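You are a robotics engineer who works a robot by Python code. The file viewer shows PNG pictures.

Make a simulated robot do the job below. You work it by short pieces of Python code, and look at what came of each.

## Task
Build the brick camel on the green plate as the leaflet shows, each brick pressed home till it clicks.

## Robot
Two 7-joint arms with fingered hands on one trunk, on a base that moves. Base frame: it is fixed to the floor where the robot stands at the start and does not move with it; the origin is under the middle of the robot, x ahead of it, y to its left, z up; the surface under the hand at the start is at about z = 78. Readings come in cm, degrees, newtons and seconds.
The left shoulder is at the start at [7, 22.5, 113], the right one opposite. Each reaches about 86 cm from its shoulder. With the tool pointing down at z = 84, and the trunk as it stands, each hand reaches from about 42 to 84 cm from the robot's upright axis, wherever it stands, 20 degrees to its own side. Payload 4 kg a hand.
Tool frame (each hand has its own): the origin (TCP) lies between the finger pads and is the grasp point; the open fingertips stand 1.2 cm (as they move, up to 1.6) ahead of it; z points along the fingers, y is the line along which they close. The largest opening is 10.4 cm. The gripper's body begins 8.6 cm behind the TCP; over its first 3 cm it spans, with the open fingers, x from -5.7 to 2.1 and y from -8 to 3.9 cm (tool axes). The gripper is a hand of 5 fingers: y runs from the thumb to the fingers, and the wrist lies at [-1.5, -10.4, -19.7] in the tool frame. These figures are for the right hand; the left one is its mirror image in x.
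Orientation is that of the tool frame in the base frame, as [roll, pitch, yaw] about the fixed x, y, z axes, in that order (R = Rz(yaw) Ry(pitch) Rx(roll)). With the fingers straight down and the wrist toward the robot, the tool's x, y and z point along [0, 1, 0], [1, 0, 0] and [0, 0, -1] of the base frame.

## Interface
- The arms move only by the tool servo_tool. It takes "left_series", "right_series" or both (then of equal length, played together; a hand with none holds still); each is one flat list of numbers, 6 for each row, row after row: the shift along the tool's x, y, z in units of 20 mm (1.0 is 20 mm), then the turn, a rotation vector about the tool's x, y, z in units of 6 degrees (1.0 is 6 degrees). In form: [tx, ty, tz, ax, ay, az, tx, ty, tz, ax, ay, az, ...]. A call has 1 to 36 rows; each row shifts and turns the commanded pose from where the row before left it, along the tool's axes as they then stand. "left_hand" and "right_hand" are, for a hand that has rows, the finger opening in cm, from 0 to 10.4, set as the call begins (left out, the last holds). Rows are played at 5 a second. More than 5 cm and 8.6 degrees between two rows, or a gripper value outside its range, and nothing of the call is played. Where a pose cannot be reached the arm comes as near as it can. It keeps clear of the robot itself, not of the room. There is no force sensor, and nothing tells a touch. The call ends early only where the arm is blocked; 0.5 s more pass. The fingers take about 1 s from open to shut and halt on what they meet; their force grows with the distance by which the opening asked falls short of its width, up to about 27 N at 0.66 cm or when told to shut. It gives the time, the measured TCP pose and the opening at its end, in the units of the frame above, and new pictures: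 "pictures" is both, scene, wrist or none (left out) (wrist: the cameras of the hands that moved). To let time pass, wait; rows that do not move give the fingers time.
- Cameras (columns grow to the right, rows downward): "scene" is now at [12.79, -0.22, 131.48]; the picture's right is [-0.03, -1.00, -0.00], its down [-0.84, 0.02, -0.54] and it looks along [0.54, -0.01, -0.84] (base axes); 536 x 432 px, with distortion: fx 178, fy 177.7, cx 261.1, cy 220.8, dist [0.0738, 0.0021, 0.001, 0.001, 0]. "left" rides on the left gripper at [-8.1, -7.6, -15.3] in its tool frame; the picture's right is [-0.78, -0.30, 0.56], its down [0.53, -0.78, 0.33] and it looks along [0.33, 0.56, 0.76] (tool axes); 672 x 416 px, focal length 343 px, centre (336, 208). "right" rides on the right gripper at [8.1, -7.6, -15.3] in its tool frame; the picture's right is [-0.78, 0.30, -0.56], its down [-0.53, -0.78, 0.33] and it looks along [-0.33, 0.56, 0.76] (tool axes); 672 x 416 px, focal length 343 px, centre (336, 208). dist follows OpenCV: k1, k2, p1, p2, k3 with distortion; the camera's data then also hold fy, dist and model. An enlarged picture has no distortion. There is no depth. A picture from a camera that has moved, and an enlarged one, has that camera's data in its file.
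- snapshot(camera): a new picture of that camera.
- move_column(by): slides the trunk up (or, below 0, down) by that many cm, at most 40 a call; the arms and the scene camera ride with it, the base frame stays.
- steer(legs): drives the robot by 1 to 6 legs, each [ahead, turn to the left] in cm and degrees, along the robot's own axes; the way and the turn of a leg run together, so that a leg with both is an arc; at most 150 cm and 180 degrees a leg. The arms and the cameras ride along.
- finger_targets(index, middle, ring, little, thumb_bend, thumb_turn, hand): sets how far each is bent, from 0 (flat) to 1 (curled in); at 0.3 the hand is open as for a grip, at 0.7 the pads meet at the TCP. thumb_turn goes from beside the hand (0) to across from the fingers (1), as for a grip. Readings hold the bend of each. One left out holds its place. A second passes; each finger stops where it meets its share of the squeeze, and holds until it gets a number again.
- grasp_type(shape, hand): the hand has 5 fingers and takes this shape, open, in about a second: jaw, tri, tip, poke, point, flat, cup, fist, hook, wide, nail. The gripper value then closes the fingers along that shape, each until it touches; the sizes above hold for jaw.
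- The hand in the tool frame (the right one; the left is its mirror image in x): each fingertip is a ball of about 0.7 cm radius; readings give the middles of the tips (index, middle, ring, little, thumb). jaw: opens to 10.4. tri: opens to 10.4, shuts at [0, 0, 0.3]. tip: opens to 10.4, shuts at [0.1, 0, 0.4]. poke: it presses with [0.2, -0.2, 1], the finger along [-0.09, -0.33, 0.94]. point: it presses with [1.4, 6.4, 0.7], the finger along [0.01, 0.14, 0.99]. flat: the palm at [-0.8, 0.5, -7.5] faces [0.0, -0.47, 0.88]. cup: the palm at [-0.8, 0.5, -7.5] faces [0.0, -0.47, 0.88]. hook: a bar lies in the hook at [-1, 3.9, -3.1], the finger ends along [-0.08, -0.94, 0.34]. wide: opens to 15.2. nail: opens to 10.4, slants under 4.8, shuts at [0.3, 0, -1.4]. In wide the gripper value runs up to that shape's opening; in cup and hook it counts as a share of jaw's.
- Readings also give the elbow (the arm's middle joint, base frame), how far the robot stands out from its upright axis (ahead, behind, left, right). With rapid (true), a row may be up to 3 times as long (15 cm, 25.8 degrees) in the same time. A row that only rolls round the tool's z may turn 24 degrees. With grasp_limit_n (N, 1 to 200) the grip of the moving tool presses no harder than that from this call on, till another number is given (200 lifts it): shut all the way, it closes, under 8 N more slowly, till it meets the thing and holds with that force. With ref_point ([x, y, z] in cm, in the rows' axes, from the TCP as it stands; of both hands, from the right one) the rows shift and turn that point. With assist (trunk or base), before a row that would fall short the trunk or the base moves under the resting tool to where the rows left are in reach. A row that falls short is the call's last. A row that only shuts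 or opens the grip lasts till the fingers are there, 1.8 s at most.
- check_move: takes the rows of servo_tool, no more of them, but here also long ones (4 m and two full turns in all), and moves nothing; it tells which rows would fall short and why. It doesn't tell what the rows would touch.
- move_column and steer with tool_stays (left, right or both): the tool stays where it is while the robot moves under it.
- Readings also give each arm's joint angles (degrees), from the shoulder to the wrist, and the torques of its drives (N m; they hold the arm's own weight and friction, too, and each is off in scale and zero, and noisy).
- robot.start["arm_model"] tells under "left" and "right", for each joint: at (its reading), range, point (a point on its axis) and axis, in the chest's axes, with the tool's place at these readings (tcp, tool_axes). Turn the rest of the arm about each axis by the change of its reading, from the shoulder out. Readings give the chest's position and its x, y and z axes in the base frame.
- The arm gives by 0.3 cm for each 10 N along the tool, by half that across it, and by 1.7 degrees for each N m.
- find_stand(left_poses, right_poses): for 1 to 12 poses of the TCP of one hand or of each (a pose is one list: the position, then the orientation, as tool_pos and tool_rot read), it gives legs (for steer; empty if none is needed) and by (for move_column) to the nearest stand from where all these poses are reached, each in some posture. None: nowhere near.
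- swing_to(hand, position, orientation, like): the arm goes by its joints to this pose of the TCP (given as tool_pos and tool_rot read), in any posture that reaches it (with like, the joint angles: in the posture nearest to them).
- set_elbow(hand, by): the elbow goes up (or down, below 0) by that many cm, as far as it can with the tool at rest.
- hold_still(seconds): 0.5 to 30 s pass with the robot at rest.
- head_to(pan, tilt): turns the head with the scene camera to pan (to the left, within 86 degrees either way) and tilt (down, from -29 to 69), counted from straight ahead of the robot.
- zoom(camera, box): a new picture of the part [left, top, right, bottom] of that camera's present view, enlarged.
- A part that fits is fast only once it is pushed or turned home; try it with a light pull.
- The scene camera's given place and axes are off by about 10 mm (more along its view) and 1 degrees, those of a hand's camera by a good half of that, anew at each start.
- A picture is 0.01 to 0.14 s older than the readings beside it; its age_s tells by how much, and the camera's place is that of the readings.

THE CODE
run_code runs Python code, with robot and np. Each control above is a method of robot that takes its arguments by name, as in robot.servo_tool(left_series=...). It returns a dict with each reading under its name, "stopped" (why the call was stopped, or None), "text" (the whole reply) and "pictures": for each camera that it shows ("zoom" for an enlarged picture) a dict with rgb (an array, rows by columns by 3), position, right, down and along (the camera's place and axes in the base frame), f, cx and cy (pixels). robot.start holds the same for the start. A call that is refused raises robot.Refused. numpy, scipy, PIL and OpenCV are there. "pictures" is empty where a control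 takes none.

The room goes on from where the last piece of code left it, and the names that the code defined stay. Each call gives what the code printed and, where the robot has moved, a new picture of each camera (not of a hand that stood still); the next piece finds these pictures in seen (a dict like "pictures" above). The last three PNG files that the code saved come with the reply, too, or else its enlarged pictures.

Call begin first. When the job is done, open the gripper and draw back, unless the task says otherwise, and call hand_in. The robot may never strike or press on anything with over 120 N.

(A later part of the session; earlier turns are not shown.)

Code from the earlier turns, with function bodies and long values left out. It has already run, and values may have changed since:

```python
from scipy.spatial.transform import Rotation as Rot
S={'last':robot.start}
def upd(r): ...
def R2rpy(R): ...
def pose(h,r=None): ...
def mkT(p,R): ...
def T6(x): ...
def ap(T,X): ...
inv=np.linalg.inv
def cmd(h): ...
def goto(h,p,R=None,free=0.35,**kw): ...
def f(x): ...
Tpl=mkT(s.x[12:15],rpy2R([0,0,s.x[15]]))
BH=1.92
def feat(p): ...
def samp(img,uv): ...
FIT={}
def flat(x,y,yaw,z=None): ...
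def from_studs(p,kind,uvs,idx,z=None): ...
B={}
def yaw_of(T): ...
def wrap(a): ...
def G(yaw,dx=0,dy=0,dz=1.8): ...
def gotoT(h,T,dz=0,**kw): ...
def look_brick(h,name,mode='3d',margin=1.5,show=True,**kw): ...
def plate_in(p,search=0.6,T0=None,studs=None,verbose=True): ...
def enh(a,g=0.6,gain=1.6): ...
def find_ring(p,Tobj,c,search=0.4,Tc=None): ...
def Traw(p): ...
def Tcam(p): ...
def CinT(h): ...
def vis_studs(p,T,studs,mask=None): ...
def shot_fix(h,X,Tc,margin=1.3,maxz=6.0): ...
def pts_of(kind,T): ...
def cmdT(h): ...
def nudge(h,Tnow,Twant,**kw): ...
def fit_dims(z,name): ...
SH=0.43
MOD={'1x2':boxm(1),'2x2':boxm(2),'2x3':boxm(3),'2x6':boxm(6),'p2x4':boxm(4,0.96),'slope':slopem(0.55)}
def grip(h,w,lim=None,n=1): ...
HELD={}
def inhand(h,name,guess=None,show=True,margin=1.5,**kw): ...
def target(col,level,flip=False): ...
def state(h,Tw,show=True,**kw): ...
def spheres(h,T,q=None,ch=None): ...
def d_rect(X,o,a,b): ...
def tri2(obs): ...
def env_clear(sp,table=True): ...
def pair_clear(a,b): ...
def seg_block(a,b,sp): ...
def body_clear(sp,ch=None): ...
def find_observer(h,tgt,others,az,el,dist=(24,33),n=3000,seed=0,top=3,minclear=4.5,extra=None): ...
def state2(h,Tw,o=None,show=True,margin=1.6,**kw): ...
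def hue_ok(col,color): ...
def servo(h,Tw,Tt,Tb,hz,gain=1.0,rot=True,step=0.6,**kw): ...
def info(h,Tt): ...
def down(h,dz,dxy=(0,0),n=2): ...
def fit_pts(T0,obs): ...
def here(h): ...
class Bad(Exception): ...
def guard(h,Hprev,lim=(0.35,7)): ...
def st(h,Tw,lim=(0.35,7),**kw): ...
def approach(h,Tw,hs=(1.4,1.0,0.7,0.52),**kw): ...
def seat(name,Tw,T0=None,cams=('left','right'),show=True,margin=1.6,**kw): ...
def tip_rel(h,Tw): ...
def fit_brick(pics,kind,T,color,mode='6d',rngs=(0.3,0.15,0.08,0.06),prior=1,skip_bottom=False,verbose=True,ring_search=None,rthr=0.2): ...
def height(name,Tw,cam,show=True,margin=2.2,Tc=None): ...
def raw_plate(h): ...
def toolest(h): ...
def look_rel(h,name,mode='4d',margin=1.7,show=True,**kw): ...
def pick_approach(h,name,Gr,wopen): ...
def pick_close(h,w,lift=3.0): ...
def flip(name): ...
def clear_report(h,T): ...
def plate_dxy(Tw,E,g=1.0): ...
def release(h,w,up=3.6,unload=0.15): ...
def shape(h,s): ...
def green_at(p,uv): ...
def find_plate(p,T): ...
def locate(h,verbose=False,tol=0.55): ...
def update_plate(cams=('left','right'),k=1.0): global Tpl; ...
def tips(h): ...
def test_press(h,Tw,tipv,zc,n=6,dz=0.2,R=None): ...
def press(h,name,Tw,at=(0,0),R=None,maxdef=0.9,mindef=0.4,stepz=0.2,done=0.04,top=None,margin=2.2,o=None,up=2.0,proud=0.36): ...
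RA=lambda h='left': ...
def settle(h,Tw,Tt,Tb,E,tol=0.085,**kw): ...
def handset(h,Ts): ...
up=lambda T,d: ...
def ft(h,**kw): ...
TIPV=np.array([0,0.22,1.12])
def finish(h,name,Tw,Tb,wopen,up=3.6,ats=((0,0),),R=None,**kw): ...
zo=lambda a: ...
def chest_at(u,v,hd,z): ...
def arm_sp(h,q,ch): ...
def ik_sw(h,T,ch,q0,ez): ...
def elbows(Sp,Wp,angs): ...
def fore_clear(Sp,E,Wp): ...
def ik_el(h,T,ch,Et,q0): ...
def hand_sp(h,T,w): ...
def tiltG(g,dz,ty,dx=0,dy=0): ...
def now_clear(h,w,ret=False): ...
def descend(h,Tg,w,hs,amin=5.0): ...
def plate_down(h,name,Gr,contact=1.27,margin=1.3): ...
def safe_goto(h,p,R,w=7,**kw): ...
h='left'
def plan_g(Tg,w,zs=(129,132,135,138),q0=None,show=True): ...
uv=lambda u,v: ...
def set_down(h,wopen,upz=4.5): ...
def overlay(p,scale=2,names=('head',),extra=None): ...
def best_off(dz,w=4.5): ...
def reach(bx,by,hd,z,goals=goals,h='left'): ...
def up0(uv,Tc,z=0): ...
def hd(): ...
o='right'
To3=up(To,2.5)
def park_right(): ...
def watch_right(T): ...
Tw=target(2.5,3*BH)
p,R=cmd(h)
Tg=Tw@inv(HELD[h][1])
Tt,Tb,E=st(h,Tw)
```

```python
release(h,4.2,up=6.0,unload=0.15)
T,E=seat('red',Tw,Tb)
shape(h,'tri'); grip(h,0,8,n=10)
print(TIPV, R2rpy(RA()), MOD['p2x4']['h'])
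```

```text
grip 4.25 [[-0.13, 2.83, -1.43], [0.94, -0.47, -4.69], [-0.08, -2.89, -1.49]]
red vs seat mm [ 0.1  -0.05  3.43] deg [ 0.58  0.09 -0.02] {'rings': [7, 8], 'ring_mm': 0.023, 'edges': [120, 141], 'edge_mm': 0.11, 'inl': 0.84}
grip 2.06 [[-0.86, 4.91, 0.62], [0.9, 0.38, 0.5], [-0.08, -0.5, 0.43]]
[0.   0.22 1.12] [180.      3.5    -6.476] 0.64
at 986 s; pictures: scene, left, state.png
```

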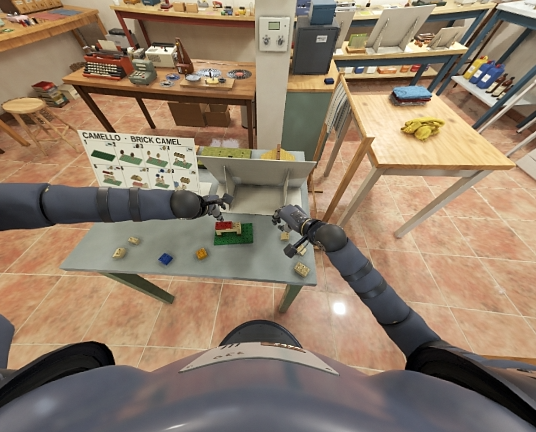

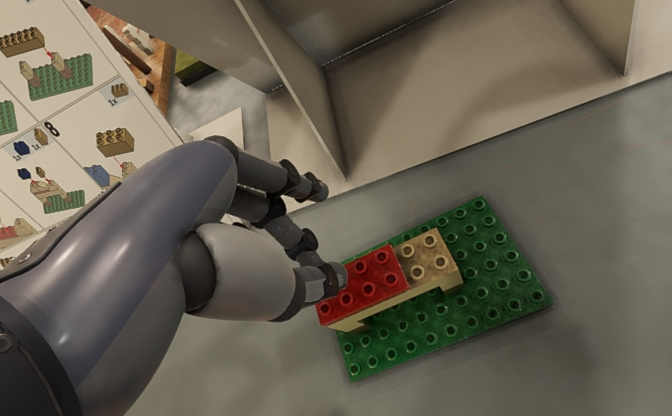

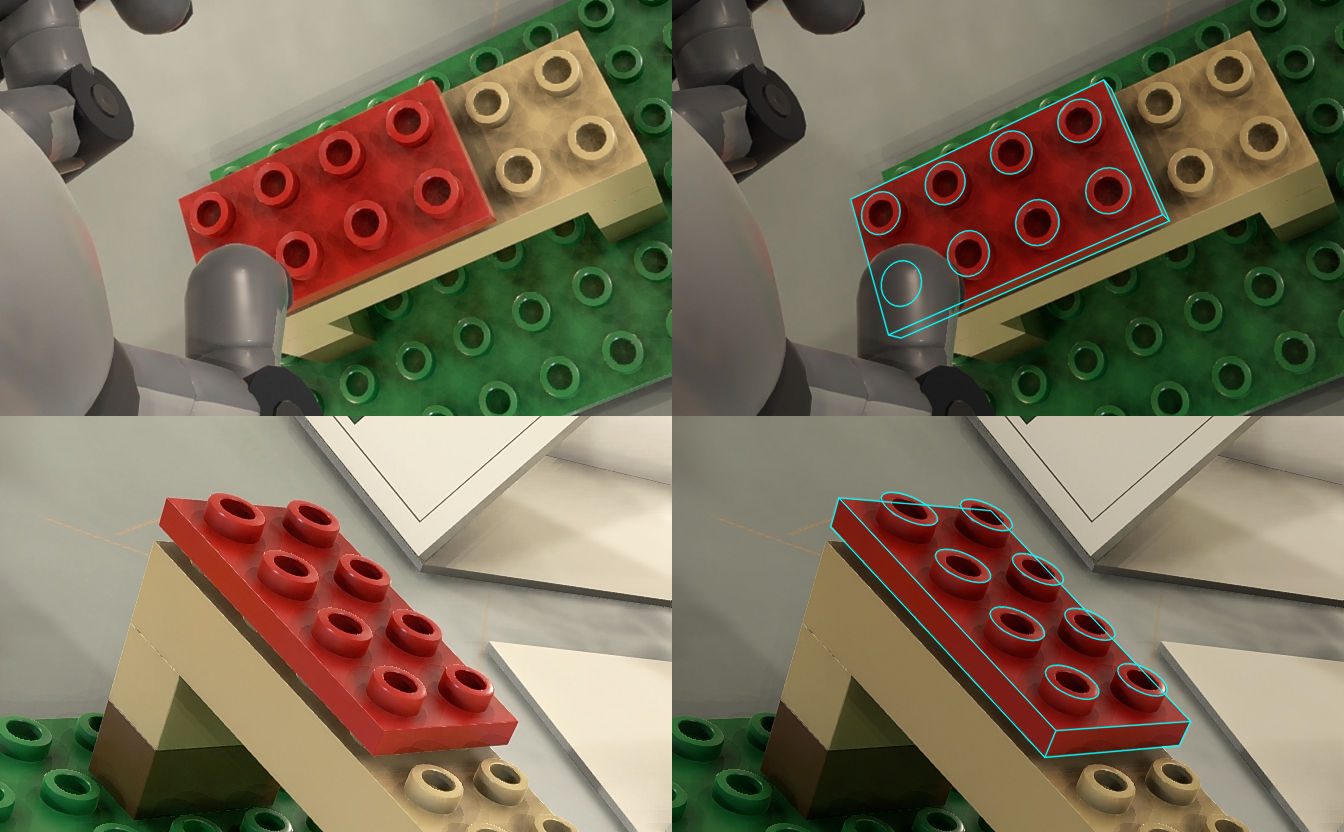

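```python
grip(h,4.0,200,n=6); grip(h,1.5,200,n=4); grip(h,0,8,n=8)
print(S['last'][h+'_bend'])
```

```text
grip 3.88 [[-0.93, 2.76, 0.41], [0.8, 2.69, 0.42], [0.02, -2.79, 0.28]]
grip 1.37 [[-0.97, 1.35, 0.35], [0.93, 1.36, 0.36], [-0.01, -1.61, 0.31]]
grip 0.0 [[-0.9, 0.23, 0.37], [0.84, 0.42, 0.3], [-0.01, -0.25, 0.21]]
[0.7, 0.71, 1.0, 1.0, 0.7, 1.0]
at 994 s; pictures: scene, left
```

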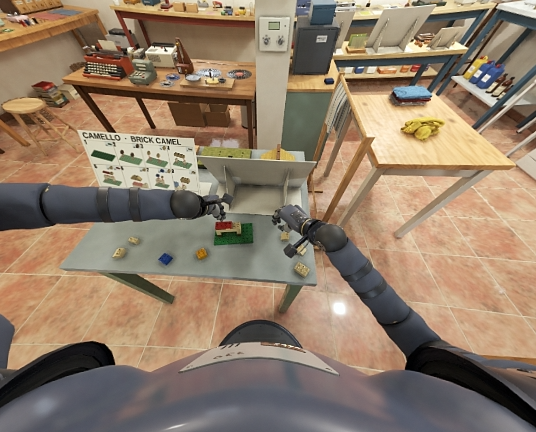

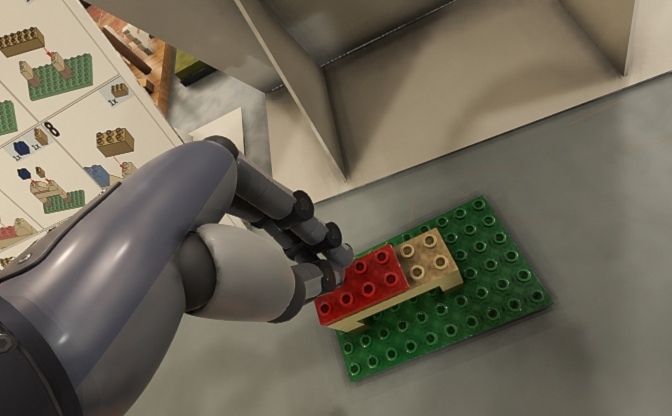

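```python
def to_press(Tw,at,name,hz=2.5):
    zc=MOD[B[name][0]]['h']+SH+0.36+hz
    Tg=mkT([0,0,0],RA()); Tg[:3,3]=ap(Tw,[at[0],at[1],zc])[0]-Tg[:3,:3]@TIPV
    clear_report(h,Tg)
    p,R=cmd(h); Tg[2,3]=max(Tg[2,3],p[2])
    safe_goto(h,Tg[:3,3],Tg[:3,:3],w=0.5,step=2.0); upd(robot.hold_still(seconds=0.5))
to_press(Tw,(-0.8,0),'red')
E=press(h,'red',Tw,at=(-0.8,0),R=RA())
```

```text
ik 0.00 [ 60.  46. -72.  88. 101. -63. -54.] {'s2face': 10.2, 's2back': 7.8, 's1face': 16.7, 'roofL': 40.5, 'roofR': 41.7, 'ridge': 40.7, 'gbase': 37.3, 'ridge2': 40.8, 'table': 10.0} other 14.7
   z 90.0 q [84, 46, -106, 89, 122, -48, -60] elbow [ 23.  24. 121.] arm {'s2face': 11.7, 's2back': 11.7} hand {}
tip [-0.75 -0.04  1.53] give 1.5 dtq -0.6   red proud mm 3.46 tilt [-0.04 -0.04] {'rings': [5], 'ring_mm': 0.074, 'edges': [130], 'edge_mm': 0.124, 'inl': 0.78}
tip [-0.73 -0.06  1.43] give 2.5 dtq -2.1   red proud mm 3.42 tilt [-1.79 -0.48] {'rings': [6], 'ring_mm': 0.096, 'edges': [128], 'edge_mm': 0.099, 'inl': 0.84}
tip [-0.71 -0.05  1.41] give 4.2 dtq -3.4   red proud mm 3.42 tilt [-2.24 -0.71] {'rings': [7], 'ring_mm': 0.237, 'edges': [125], 'edge_mm': 0.083, 'inl': 0.87}
tip [-0.69 -0.03  1.33] give 5.4 dtq -4.4   red proud mm 3.31 tilt [-2.82 -1.14] {'rings': [6], 'ring_mm': 0.149, 'edges': [127], 'edge_mm': 0.111, 'inl': 0.86}
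tip [-0.67 -0.04  1.27] give 6.9 dtq -5.7   red proud mm 3.10 tilt [-2.7  -1.53] {'rings': [5], 'ring_mm': 0.142, 'edges': [129], 'edge_mm': 0.098, 'inl': 0.84}
tip [-0.67 -0.09  1.19] give 8.0 dtq -5.7   red proud mm 2.42 tilt [-2.35 -2.89] {'rings': [5], 'ring_mm': 0.124, 'edges': [131], 'edge_mm': 0.108, 'inl': 0.85}
tip [-0.64 -0.09  1.14] give 9.5 dtq -6.1   red proud mm 2.13 tilt [-2.16 -3.25] {'rings': [5], 'ring_mm': 0.106, 'edges': [132], 'edge_mm': 0.106, 'inl': 0.81}
force limit
at 1015 s; pictures: scene, left, state.png
```

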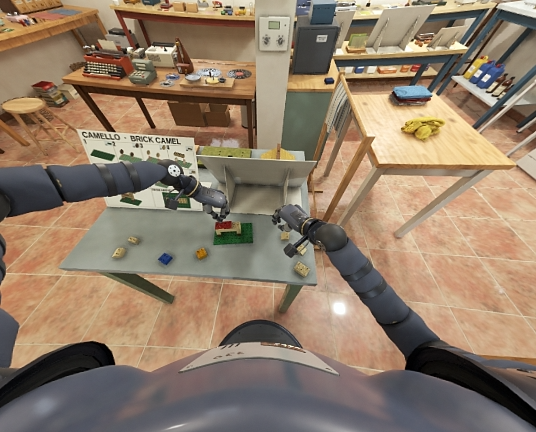

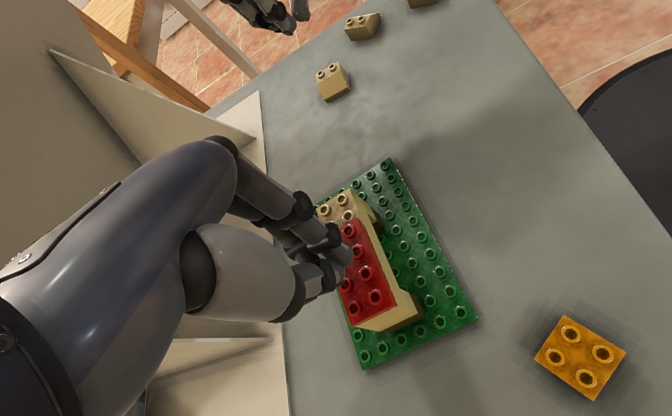

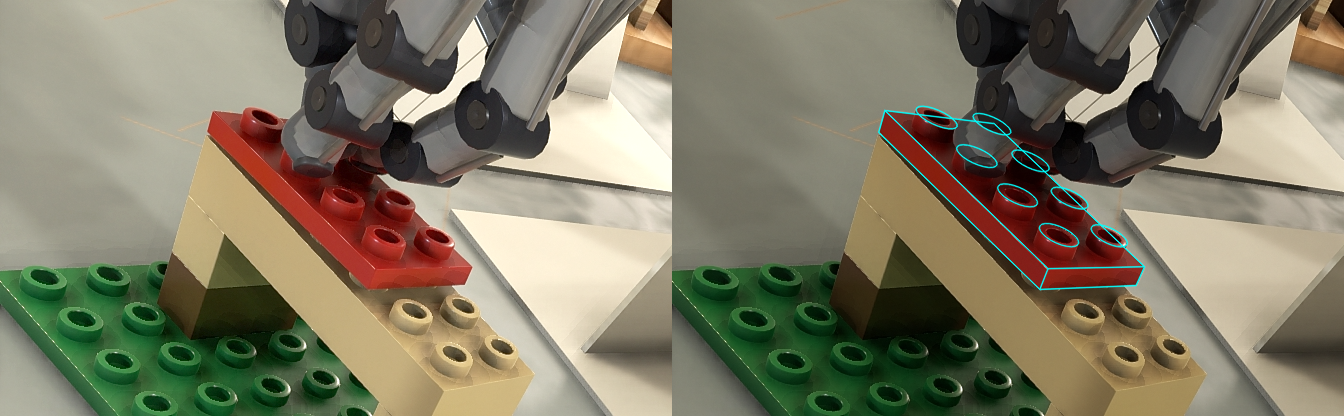

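```python
T,E=seat('red',Tw,Tw@T6([0,0,0.21,-1,-3,0]),show=False)
E=press(h,'red',Tw,at=(0.8,0),R=RA(),proud=0.27,maxdef=1.15)
T,E=seat('red',Tw,Tw@T6([0,0,E[2],E[3],E[4],0]))
```

```text
red vs seat mm [-0.03  0.07  2.19] deg [-1.76 -3.16 -0.13] {'rings': [6, 8], 'ring_mm': 0.055, 'edges': [119, 135], 'edge_mm': 0.1, 'inl': 0.81}
tip [ 0.96 -0.05  1.33] give 1.1 dtq -1.1   red proud mm 2.21 tilt [-2.04 -3.15] {'rings': [6], 'ring_mm': 0.082, 'edges': [126], 'edge_mm': 0.113, 'inl': 0.85}
tip [ 0.96 -0.04  1.3 ] give 2.8 dtq -2.1   red proud mm 2.21 tilt [-2.01 -3.19] {'rings': [5], 'ring_mm': 0.14, 'edges': [128], 'edge_mm': 0.105, 'inl': 0.8}
tip [ 1.04 -0.05  1.26] give 4.3 dtq -3.1   red proud mm 2.15 tilt [-2.2  -3.05] {'rings': [5], 'ring_mm': 0.107, 'edges': [128], 'edge_mm': 0.109, 'inl': 0.82}
tip [ 1.02 -0.03  1.26] give 6.3 dtq -3.3   red proud mm 2.14 tilt [-2.4  -3.01] {'rings': [5], 'ring_mm': 0.11, 'edges': [128], 'edge_mm': 0.116, 'inl': 0.83}
tip [1.06 0.01 1.2 ] give 7.7 dtq -4.1   red proud mm 1.93 tilt [-3.01 -2.25] {'rings': [5], 'ring_mm': 0.074, 'edges': [127], 'edge_mm': 0.118, 'inl': 0.81}
tip [ 1.11 -0.    1.14] give 9.2 dtq -5.2   red proud mm 1.65 tilt [-2.99 -1.53] {'rings': [5], 'ring_mm': 0.095, 'edges': [127], 'edge_mm': 0.109, 'inl': 0.87}
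tip [1.15 0.01 1.03] give 10.0 dtq -5.8   red proud mm 0.98 tilt [-2.99  0.32] {'rings': [5], 'ring_mm': 0.027, 'edges': [125], 'edge_mm': 0.101, 'inl': 0.82}
tip [ 1.17 -0.01  1.  ] give 11.7 dtq -7.6   red proud mm 0.90 tilt [-2.71  0.38] {'rings': [5], 'ring_mm': 0.082, 'edges': [113], 'edge_mm': 0.126, 'inl': 0.73}
force limit
red vs seat mm [-0.14  0.15  0.84] deg [-2.32  0.25 -0.17] {'rings': [7, 8], 'ring_mm': 0.034, 'edges': [129, 141], 'edge_mm': 0.122, 'inl': 0.86}
at 1037 s; pictures: scene, left, state.png
```

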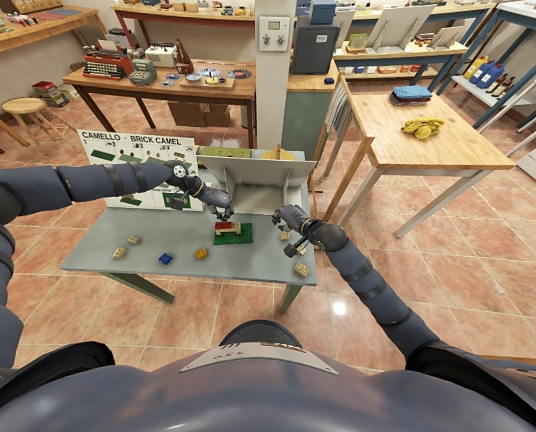

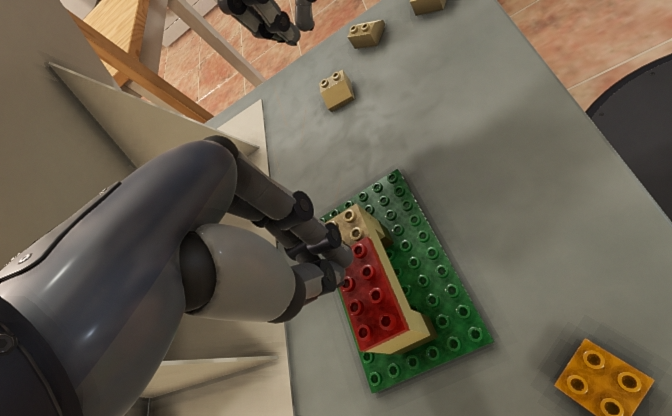

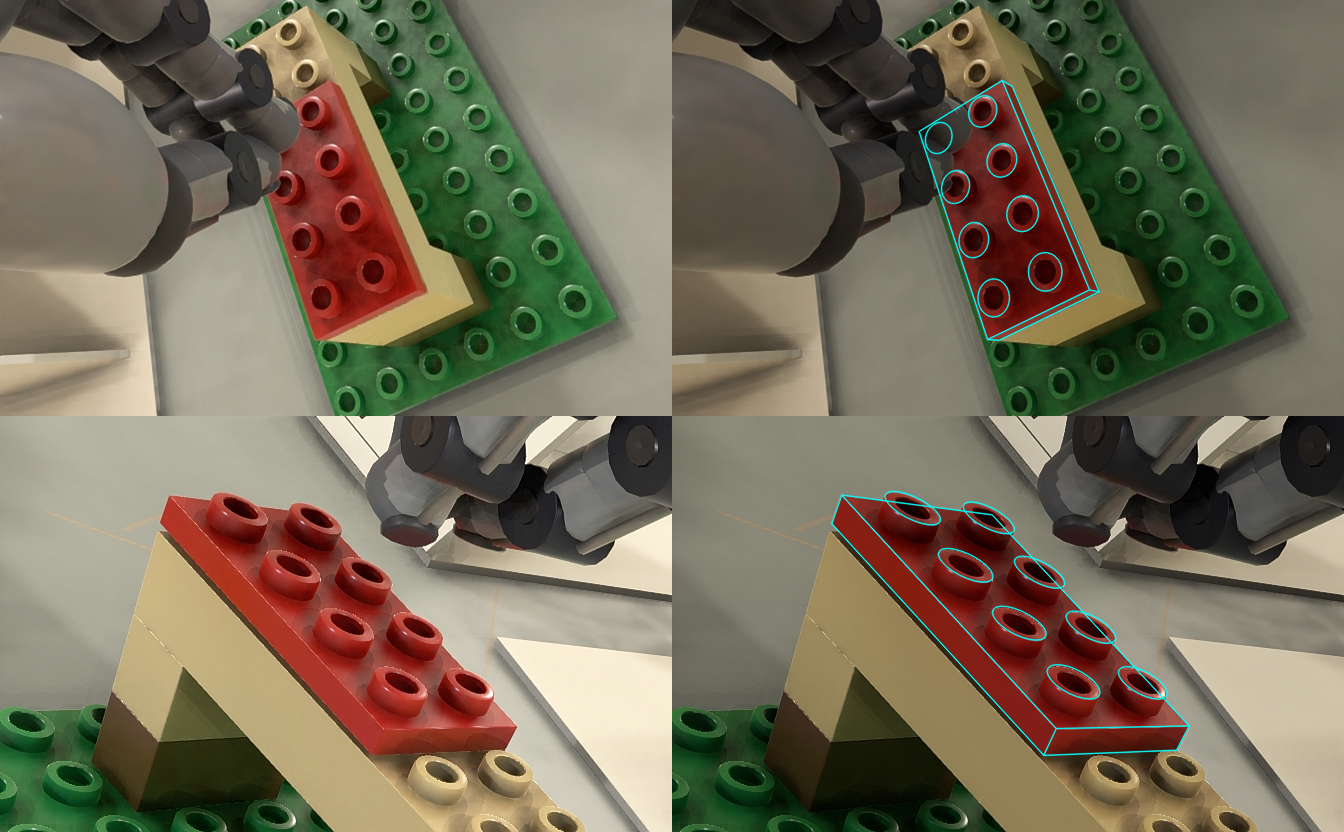

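```python
RB=lambda a:(Tpl@G(90))[:3,:3]@Rot.from_euler('y',a,degrees=True).as_matrix()
E=press(h,'red',Tw,at=(-0.9,-0.1),R=RB(4),proud=0.12,maxdef=1.15)
T,E=seat('red',Tw,Tw@T6([0,0,E[2],E[3],E[4],0]))
```

```text
tip [-0.94 -0.02  1.33] give 1.3 dtq -1.6   red proud mm 0.89 tilt [-2.62  0.45] {'rings': [6], 'ring_mm': 0.092, 'edges': [122], 'edge_mm': 0.125, 'inl': 0.69}
tip [-0.9  -0.02  1.32] give 3.1 dtq -2.5   red proud mm 0.89 tilt [-2.55  0.4 ] {'rings': [5], 'ring_mm': 0.089, 'edges': [121], 'edge_mm': 0.125, 'inl': 0.69}
tip [-0.88 -0.03  1.29] give 4.8 dtq -3.6   red proud mm 0.75 tilt [-2.09  0.38] {'rings': [5], 'ring_mm': 0.083, 'edges': [135], 'edge_mm': 0.192, 'inl': 0.59}
tip [-0.84 -0.06  1.22] give 6.1 dtq -3.7   red proud mm 0.44 tilt [-0.43  0.3 ] {'rings': [5], 'ring_mm': 0.071, 'edges': [135], 'edge_mm': 0.122, 'inl': 0.76}
tip [-0.8  -0.08  1.16] give 7.5 dtq -5.1   red proud mm 0.41 tilt [-0.03  0.17] {'rings': [5], 'ring_mm': 0.123, 'edges': [134], 'edge_mm': 0.061, 'inl': 0.81}
tip [-0.71 -0.1   1.13] give 9.2 dtq -6.7   red proud mm 0.40 tilt [-0.07  0.15] {'rings': [5], 'ring_mm': 0.119, 'edges': [134], 'edge_mm': 0.069, 'inl': 0.78}
tip [-0.63 -0.12  1.1 ] give 10.9 dtq -8.0   red proud mm 0.36 tilt [-0.11  0.14] {'rings': [5], 'ring_mm': 0.125, 'edges': [133], 'edge_mm': 0.076, 'inl': 0.77}
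red vs seat mm [-0.01  0.26  0.23] deg [ 0.5   0.05 -0.05] {'rings': [6, 8], 'ring_mm': 0.037, 'edges': [120, 140], 'edge_mm': 0.123, 'inl': 0.85}
at 1093 s; pictures: scene, left, state.png
```

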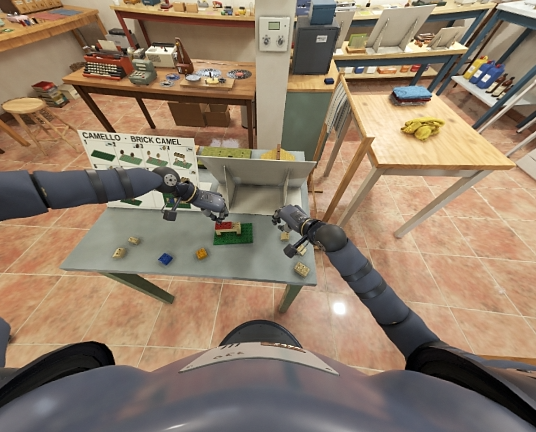

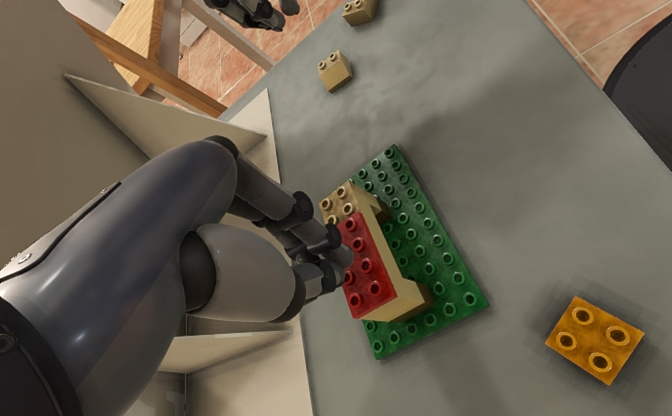

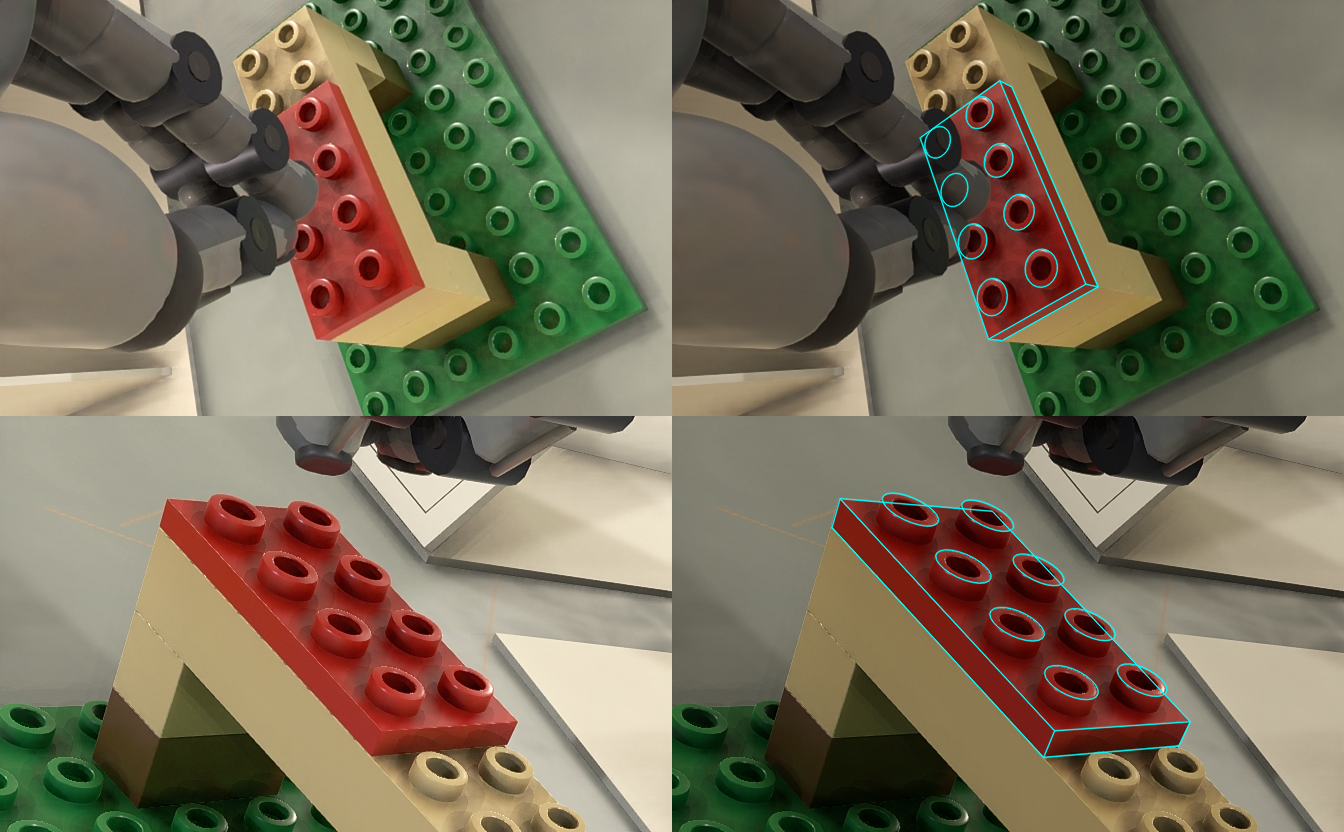

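```python
update_plate(k=0.5)
Gr=G(180,dx=0.35,dz=1.5); Tg=B['slpA'][2]@Gr
p,R=cmd(h); safe_goto(h,[p[0]-1,p[1]+4,95],R,w=0.5,step=2.5)
grip(h,4.3,200,n=4)
safe_goto(h,Tg[:3,3]+[0,0,10],Tg[:3,:3],w=4.3,step=3)
pick_approach(h,'slpA',Gr,4.3)
```

```text
plate [ 36.811 -12.814  78.966] -96.66 spread [0.016 0.092 0.033] moved [0.044 0.006] -0.19
   z 95.1 q [91, 59, -107, 102, 116, -46, -58] elbow [ 19.  29. 124.] arm {} hand {}
grip 4.35 [[-0.75, 2.76, 0.48], [0.8, 2.78, 0.38], [0.02, -2.99, 0.34]]
   z 89.1 q [85, 98, -112, 101, 82, -26, 5] elbow [ -1.  39. 123.] arm {} hand {}
slpA [35.661 30.117 78.088] -102.1 {'rings': [2], 'ring_mm': 0.158, 'edges': [100], 'edge_mm': 0.076, 'inl': 0.92}
slpA [35.728 30.112 78.054] -101.9 {'rings': [2], 'ring_mm': 0.149, 'edges': [112], 'edge_mm': 0.074, 'inl': 0.97}
   off mm [ 0.4  0.9 14.5]
slpA [35.638 30.085 78.055] -101.7 {'rings': [2], 'ring_mm': 0.169, 'edges': [125], 'edge_mm': 0.079, 'inl': 0.97}
   off (tool) mm [ 1.2  0.6 -0.1] [ 0.  -0.   0.3]
slpA [35.607 30.052 78.061] -101.7 {'rings': [2], 'ring_mm': 0.129, 'edges': [126], 'edge_mm': 0.064, 'inl': 0.98}
   off (tool) mm [ 0.6  0.5 -0.3] [-0.1  0.3 -0.2]
at 1115 s; pictures: scene, left, look.png
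```

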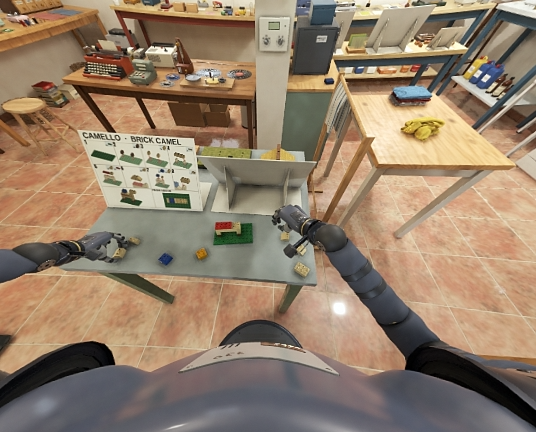

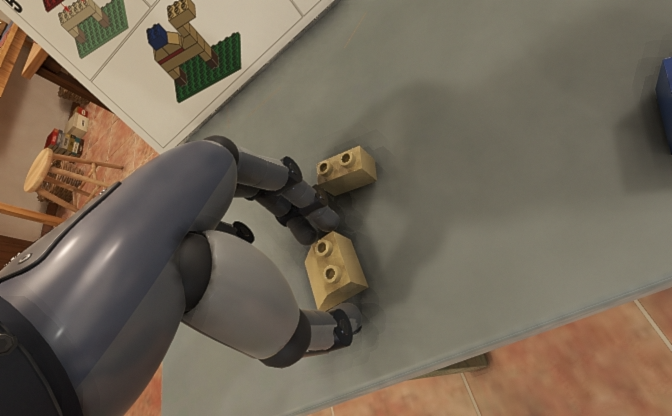

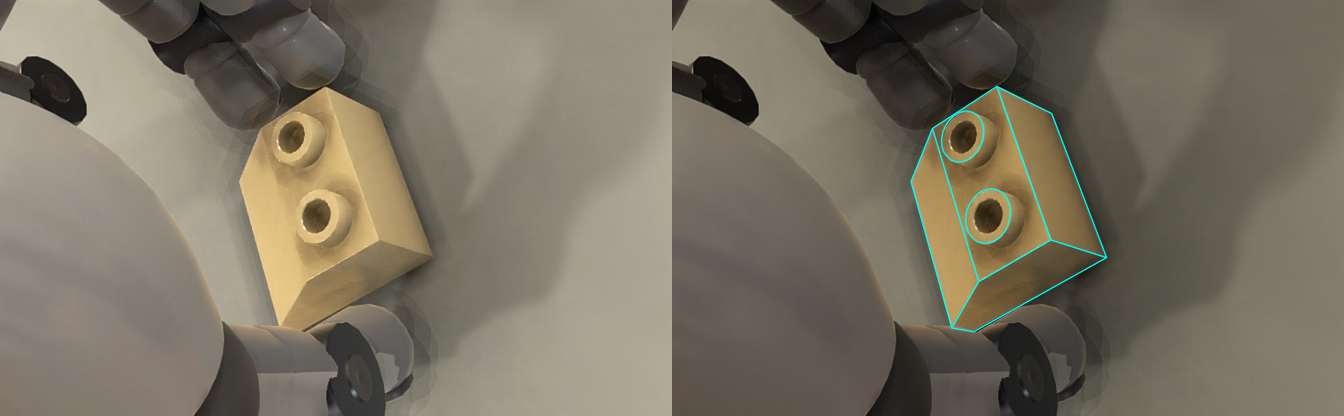

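```python
def grab(h,w,lift=3.0):
    name=HELD[h][0]; H0=HELD[h][1].copy(); grip(h,w,200,n=5)
    def best_inhand():
        out=[]
        for dy in (0,-0.2,0.2):
            g=H0.copy(); g[1,3]+=dy; b=B[name]
            z=shot_fix(h,pts_of(b[0],g),CinT(h),1.5)
            T=fit_brick([z],b[0],g,b[1],'6d',verbose=False); i=FIT['info']; out.append((sum(i['edges'])*i['inl']-100*i['edge_mm'],T))
            if i['inl']>0.95: break
        return max(out,key=lambda x:x[0])[1]
    inhand(h,name,guess=best_inhand(),show=False)
    down(h,-0.6,n=3); Hp=HELD[h][1].copy(); inhand(h,name); guard(h,Hp,(0.35,9))
    p,R=cmd(h); goto(h,p+[0,0,lift],R,step=1.5,quiet=True)
def carry(h,Tw,zvia,hover=2.2):
    name=HELD[h][0]; p,R=cmd(h)
    safe_goto(h,[p[0],p[1],zvia],R,w=3,step=2.5)
    Tg=Tw@inv(HELD[h][1]); safe_goto(h,[Tg[0,3],Tg[1,3],max(zvia,Tg[2,3]+4)],Tg[:3,:3],w=3,step=2.5)
    Hp=HELD[h][1].copy(); inhand(h,name,show=False); guard(h,Hp,(0.4,10)); Tg=Tw@inv(HELD[h][1])
    safe_goto(h,Tg[:3,3]+[0,0,hover],Tg[:3,:3],w=3,step=1.2); upd(robot.hold_still(seconds=0.5))
grab(h,2.75)
Tw=target(5.5,3*BH)
clear_report(h,Tw@inv(HELD[h][1]))
carry(h,Tw,91,2.4)
Tt,Tb,E=st(h,Tw)
```

```text
grip 2.64 [[-1.0, 1.92, 0.38], [0.78, 1.98, 0.4], [-0.04, -2.25, 0.26]]
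in hand [ 0.331 -0.099  1.63 ] tilt about x,y: -0.22 0.15 yaw -179.96 {'rings': [2], 'ring_mm': 0.04, 'edges': [102], 'edge_mm': 0.033, 'inl': 0.96}
in hand [ 0.357 -0.138  1.589] tilt about x,y: 0.57 1.43 yaw 179.00 {'rings': [2], 'ring_mm': 0.041, 'edges': [103], 'edge_mm': 0.042, 'inl': 0.9}
ik 0.00 [ 68.  36. -99. 109.  27. -73.  92.] {'s2face': 14.0, 's2back': 7.7, 's1face': 17.6, 'roofL': 38.3, 'roofR': 39.6, 'ridge': 39.0, 'gbase': 36.2, 'ridge2': 39.1, 'table': 6.6} other 4.0
   z 91.1 q [80, 99, -105, 104, 80, -29, 8] elbow [ -2.  39. 124.] arm {} hand {}
   z 91.0 q [82, 36, -105, 114, 36, -73, 96] elbow [ 25.  19. 119.] arm {} hand {}
in hand [ 0.313 -0.158  1.668] tilt about x,y: 1.69 -0.52 yaw 179.04 {'rings': [2], 'ring_mm': 0.143, 'edges': [106], 'edge_mm': 0.035, 'inl': 0.97}
   z 88.4 q [79, 34, -106, 112, 32, -74, 97] elbow [ 26.  18. 118.] arm {} hand {}
vs seat mm [ 0.94 -1.3  25.13] deg [ 1.96  1.46 -0.03] | in hand [ 0.36 -0.17  1.69] -0.2 1.1 179.2 {'rings': [2, 2], 'ring_mm': 0.099, 'edges': [103, 80], 'edge_mm': 0.065, 'inl': 0.97}
at 1129 s; pictures: scene, left, inhand.png, state.png
```

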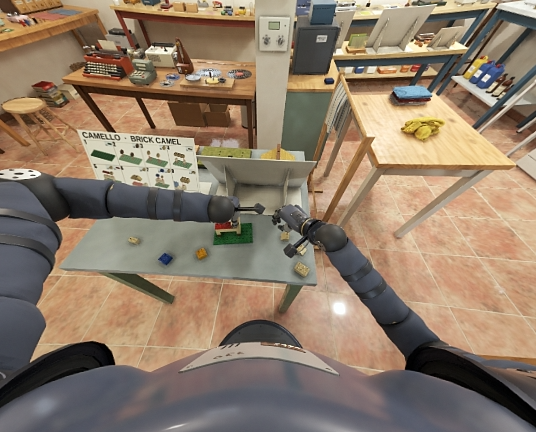

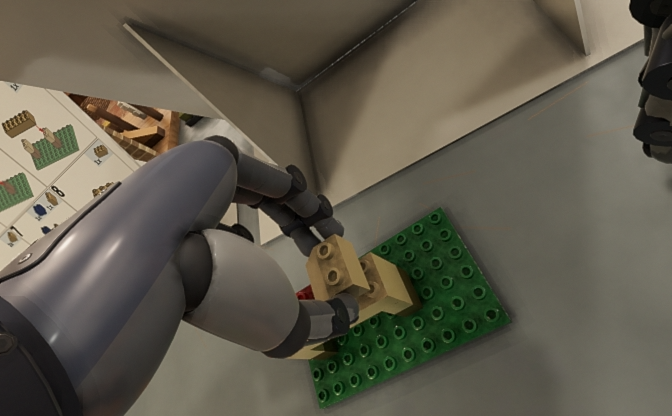

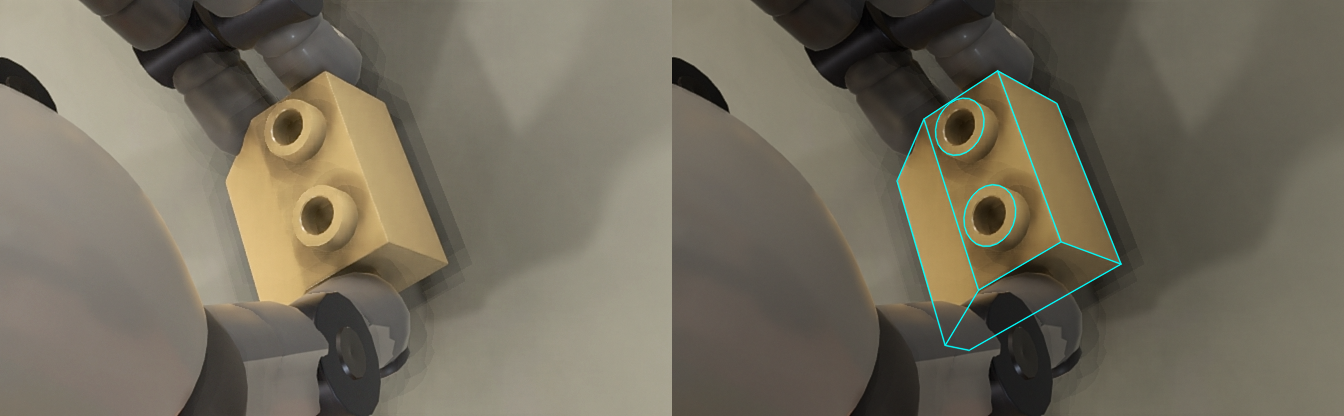

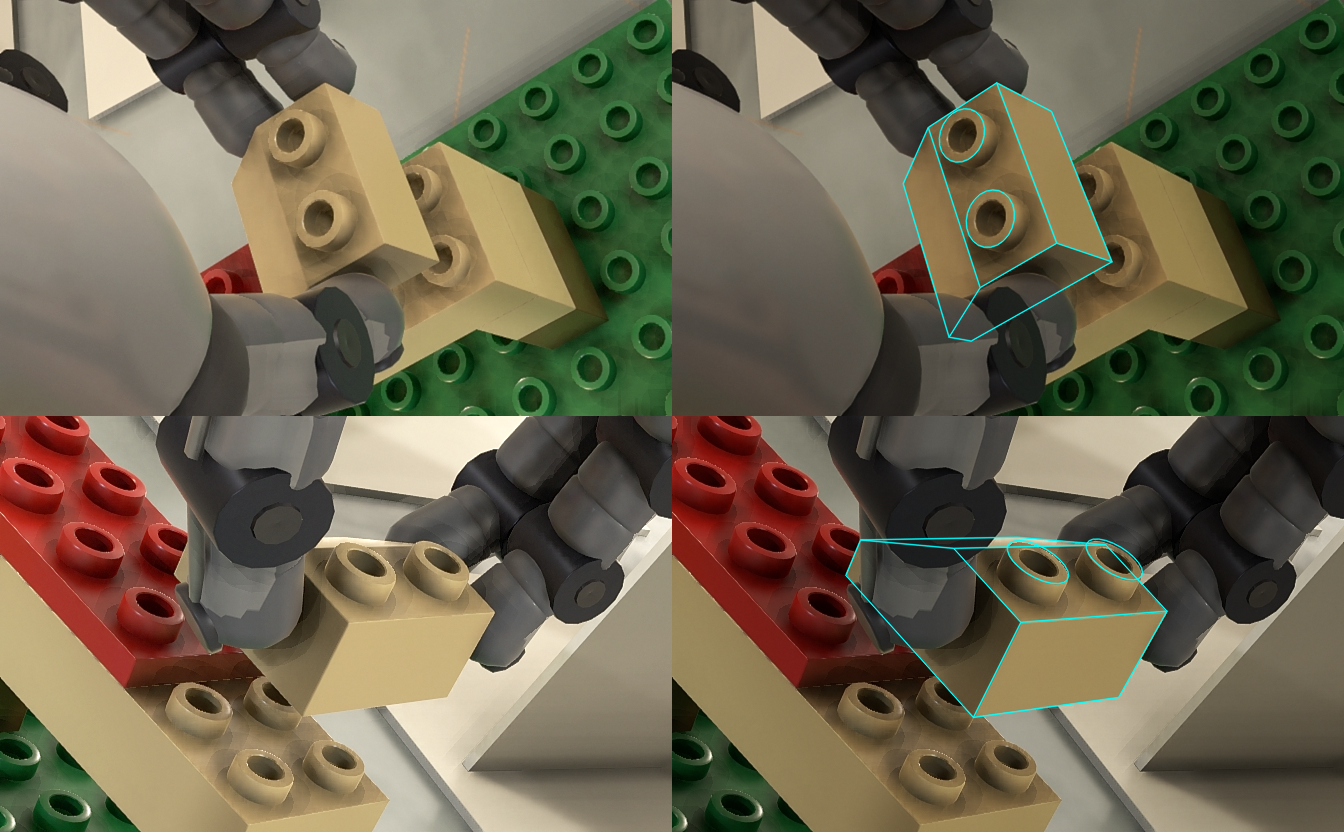

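```python
Twb=Tw@T6([0.025,0,0,0,0,0])
Tt,Tb,E=approach(h,Twb,hs=(1.5,1.1,0.85))
for i in range(4):
    if E[0]>-0.04 and np.hypot(*E[:2])<0.08: break
    servo(h,Twb,Tt,Tb,0.85,gain=0.7); Tt,Tb,E=st(h,Twb)
down(h,E[2]-0.56,dxy=plate_dxy(Twb,E,0.6)); Tt,Tb,E=st(h,Twb)
Tt,Tb,E=settle(h,Twb,Tt,Tb,E)
down(h,0.15); Tt,Tb,E=st(h,Tw); info(h,Tt)
```

```text
vs seat mm [ 0.68 -1.29 25.12] deg [ 1.92  1.46 -0.01] | in hand [ 0.36 -0.17  1.69] -0.2 1.1 179.2 {'rings': [2, 2], 'ring_mm': 0.097, 'edges': [102, 81], 'edge_mm': 0.064, 'inl': 0.95}
vs seat mm [-0.64  0.37 14.96] deg [ 0.41  0.87 -0.22] | in hand [ 0.38 -0.15  1.69] -0.5 1.7 179.4 {'rings': [2, 2], 'ring_mm': 0.137, 'edges': [103, 80], 'edge_mm': 0.067, 'inl': 0.95}
vs seat mm [ 0.43  0.69 11.24] deg [ 0.32 -0.03 -0.24] | in hand [ 0.37 -0.15  1.67] -0.4 1.8 179.4 {'rings': [2, 2], 'ring_mm': 0.16, 'edges': [105, 80], 'edge_mm': 0.066, 'inl': 0.95}
vs seat mm [-0.79 -0.14  7.99] deg [ 0.34 -0.01 -0.24] | in hand [ 0.37 -0.15  1.67] -0.4 1.8 179.4 {'rings': [2, 2], 'ring_mm': 0.15, 'edges': [105, 80], 'edge_mm': 0.066, 'inl': 0.95}
vs seat mm [ 0.23 -1.03  7.71] deg [-0.15  0.02 -0.21] | in hand [ 0.37 -0.16  1.67] -0.5 1.8 179.4 {'rings': [2, 2], 'ring_mm': 0.152, 'edges': [105, 80], 'edge_mm': 0.06, 'inl': 0.96}
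vs seat mm [ 0.24 -0.92  7.48] deg [-0.17  0.02  0.28] | in hand [ 0.37 -0.15  1.68] -0.5 1.8 179.4 {'rings': [2, 2], 'ring_mm': 0.127, 'edges': [105, 81], 'edge_mm': 0.065, 'inl': 0.95}
vs seat mm [-0.53 -0.08  8.86] deg [-0.18  0.03  0.31] | in hand [ 0.37 -0.15  1.68] -0.5 1.8 179.4 {'rings': [2, 2], 'ring_mm': 0.148, 'edges': [105, 82], 'edge_mm': 0.062, 'inl': 0.94}
vs seat mm [-0.26  0.46  9.21] deg [ 0.3  -0.02 -0.21] | in hand [ 0.37 -0.15  1.68] -0.5 1.8 179.4 {'rings': [2, 2], 'ring_mm': 0.147, 'edges': [105, 82], 'edge_mm': 0.065, 'inl': 0.95}
vs seat mm [-0.21  0.52  5.34] deg [ 0.3  -0.03 -0.24] | in hand [ 0.37 -0.15  1.68] -0.5 1.8 179.4 {'rings': [2, 2], 'ring_mm': 0.152, 'edges': [105, 84], 'edge_mm': 0.064, 'inl': 0.94}
vs seat mm [-0.1  -0.08  3.89] deg [ 0.24  0.26 -0.16] | in hand [ 0.37 -0.15  1.64] -0.4 2.1 179.4 {'rings': [2, 2], 'ring_mm': 0.151, 'edges': [104, 82], 'edge_mm': 0.063, 'inl': 0.96}
vs seat mm [-0.06 -0.12  3.94] deg [ 0.25  0.25 -0.13] | in hand [ 0.37 -0.16  1.63] -0.4 2.1 179.3 {'rings': [2, 2], 'ring_mm': 0.146, 'edges': [102, 82], 'edge_mm': 0.062, 'inl': 0.97}
vs seat mm [-0.08 -0.02  3.81] deg [ 0.16  0.2  -0.19] | in hand [ 0.37 -0.16  1.53] -0.3 2.0 179.4 {'rings': [2, 2], 'ring_mm': 0.164, 'edges': [103, 81], 'edge_mm': 0.06, 'inl': 0.96}
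   tool-cmd mm [-1.82 -0.23  1.52] [-0.32  0.13  0.05] tq [13.21, 1.81, 5.31, 3.57, -0.53, -0.15, -0.05] w 2.71
vs seat mm [ 0.2 -0.1  3.8] deg [ 0.12  0.43 -0.17] | in hand [ 0.42 -0.16  1.37] -0.2 2.2 179.4 {'rings': [2, 2], 'ring_mm': 0.166, 'edges': [101, 79], 'edge_mm': 0.063, 'inl': 0.96}
   tool-cmd mm [-1.91 -0.83  1.45] [-0.36  0.15  0.05] tq [13.36, 1.17, 5.29, 4.09, -0.58, -0.19, 0.0] w 2.71
at 1144 s; pictures: scene, left, state.png
```

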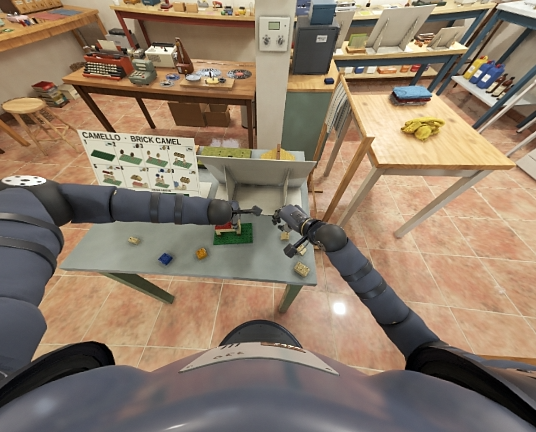

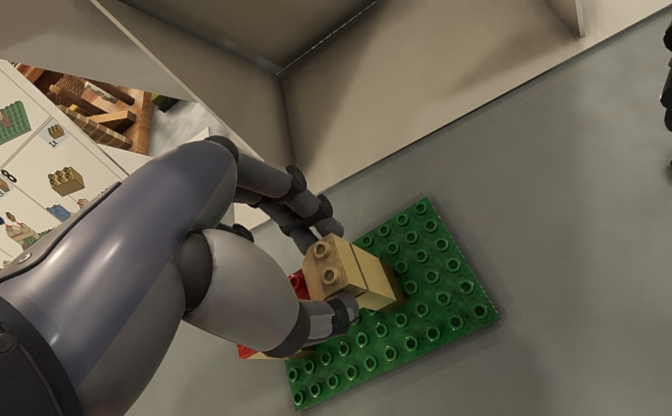

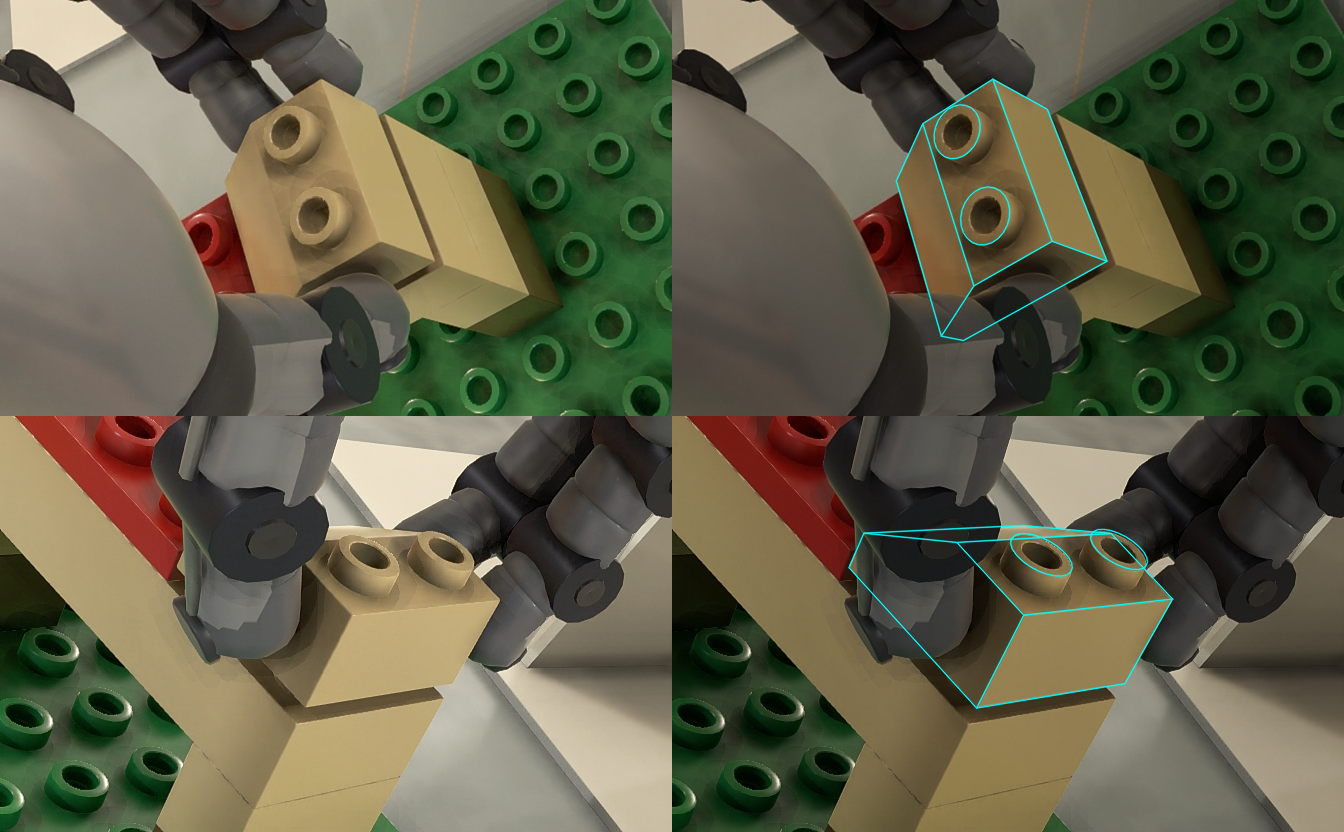

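```python
def shut(h):
    grip(h,1.5,200,n=5); r=grip(h,0,8,n=8); t=np.array(r[h+'_fingertips'])
    if t[0,1]>0.7 or t[1,1]>0.7 or t[4,1]>0.1: raise Bad('not shut')
release(h,4.3,up=3.8,unload=0.1)
T,E=seat('slpA',Tw,Tb,show=False)
if np.hypot(*E[:2])>0.12 or np.abs(E[3:]).max()>5: raise Bad('shifted')
shut(h)
to_press(Tw,(0.25,0),'slpA',hz=1.5)
E=press(h,'slpA',Tw,at=(0.25,0),R=RB(0),maxdef=1.0,done=0.045)
T,E=seat('slpA',Tw,Tw@T6([0,0,E[2],E[3],E[4],0]))
```

```text
grip 4.21 [[-0.91, 2.78, 0.33], [0.8, 2.8, 0.43], [-0.01, -3.07, 0.34]]
slpA vs seat mm [ 0.3  -0.24  3.97] deg [0.03 0.64 0.04] {'rings': [2, 2], 'ring_mm': 0.103, 'edges': [106, 120], 'edge_mm': 0.066, 'inl': 0.94}
grip 1.57 [[-0.93, 1.5, 0.41], [0.93, 1.5, 0.43], [-0.05, -1.55, 0.22]]
grip 0.0 [[-0.9, 0.3, 0.42], [0.81, 0.36, 0.26], [0.01, -0.34, 0.23]]
ik 0.00 [ 60.  39. -71.  88.  96. -63. -46.] {'s2face': 9.4, 's2back': 7.1, 's1face': 19.1, 'roofL': 38.4, 'roofR': 38.7, 'ridge': 37.7, 'gbase': 36.7, 'ridge2': 37.7, 'table': 10.3} other 8.9
   z 89.8 q [83, 40, -104, 88, 117, -46, -52] elbow [ 25.  20. 120.] arm {'s2face': 10.9, 's2back': 10.9} hand {}
tip [ 0.3  -0.03  2.75] give 0.7 dtq -0.7   slpA proud mm 3.66 tilt [-0.13  1.13] {'rings': [0], 'ring_mm': None, 'edges': [110], 'edge_mm': 0.045, 'inl': 0.95}
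tip [ 0.3  -0.03  2.72] give 2.4 dtq -1.5   slpA proud mm 3.49 tilt [0.31 1.49] {'rings': [0], 'ring_mm': None, 'edges': [106], 'edge_mm': 0.031, 'inl': 0.96}
tip [ 0.39 -0.08  2.67] give 3.8 dtq -2.2   slpA proud mm 3.29 tilt [1.08 2.72] {'rings': [0], 'ring_mm': None, 'edges': [109], 'edge_mm': 0.05, 'inl': 0.94}
tip [ 0.49 -0.11  2.53] give 4.5 dtq -2.4   slpA proud mm 2.64 tilt [2.51 6.11] {'rings': [0], 'ring_mm': None, 'edges': [108], 'edge_mm': 0.033, 'inl': 0.94}
tip [ 0.51 -0.05  2.5 ] give 6.1 dtq -3.8   slpA proud mm 1.61 tilt [-0.01  5.55] {'rings': [1], 'ring_mm': 0.096, 'edges': [94], 'edge_mm': 0.132, 'inl': 0.9}
tip [ 0.58 -0.07  2.47] give 7.9 dtq -6.0   slpA proud mm 2.18 tilt [0.69 6.65] {'rings': [1], 'ring_mm': 0.027, 'edges': [106], 'edge_mm': 0.058, 'inl': 0.97}
tip [ 0.6  -0.05  2.46] give 9.7 dtq -6.8   slpA proud mm 2.03 tilt [0.33 6.46] {'rings': [1], 'ring_mm': 0.047, 'edges': [105], 'edge_mm': 0.047, 'inl': 0.97}
tip [ 0.55 -0.1   2.34] give 10.5 dtq -7.2   slpA proud mm 0.19 tilt [-0.21  0.5 ] {'rings': [0], 'ring_mm': None, 'edges': [111], 'edge_mm': 0.083, 'inl': 0.94}
slpA vs seat mm [-0.33  0.52 -0.02] deg [0.32 0.43 0.02] {'rings': [1, 2], 'ring_mm': 0.104, 'edges': [79, 123], 'edge_mm': 0.093, 'inl': 0.93}
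at 1174 s; pictures: scene, left, state.png
```

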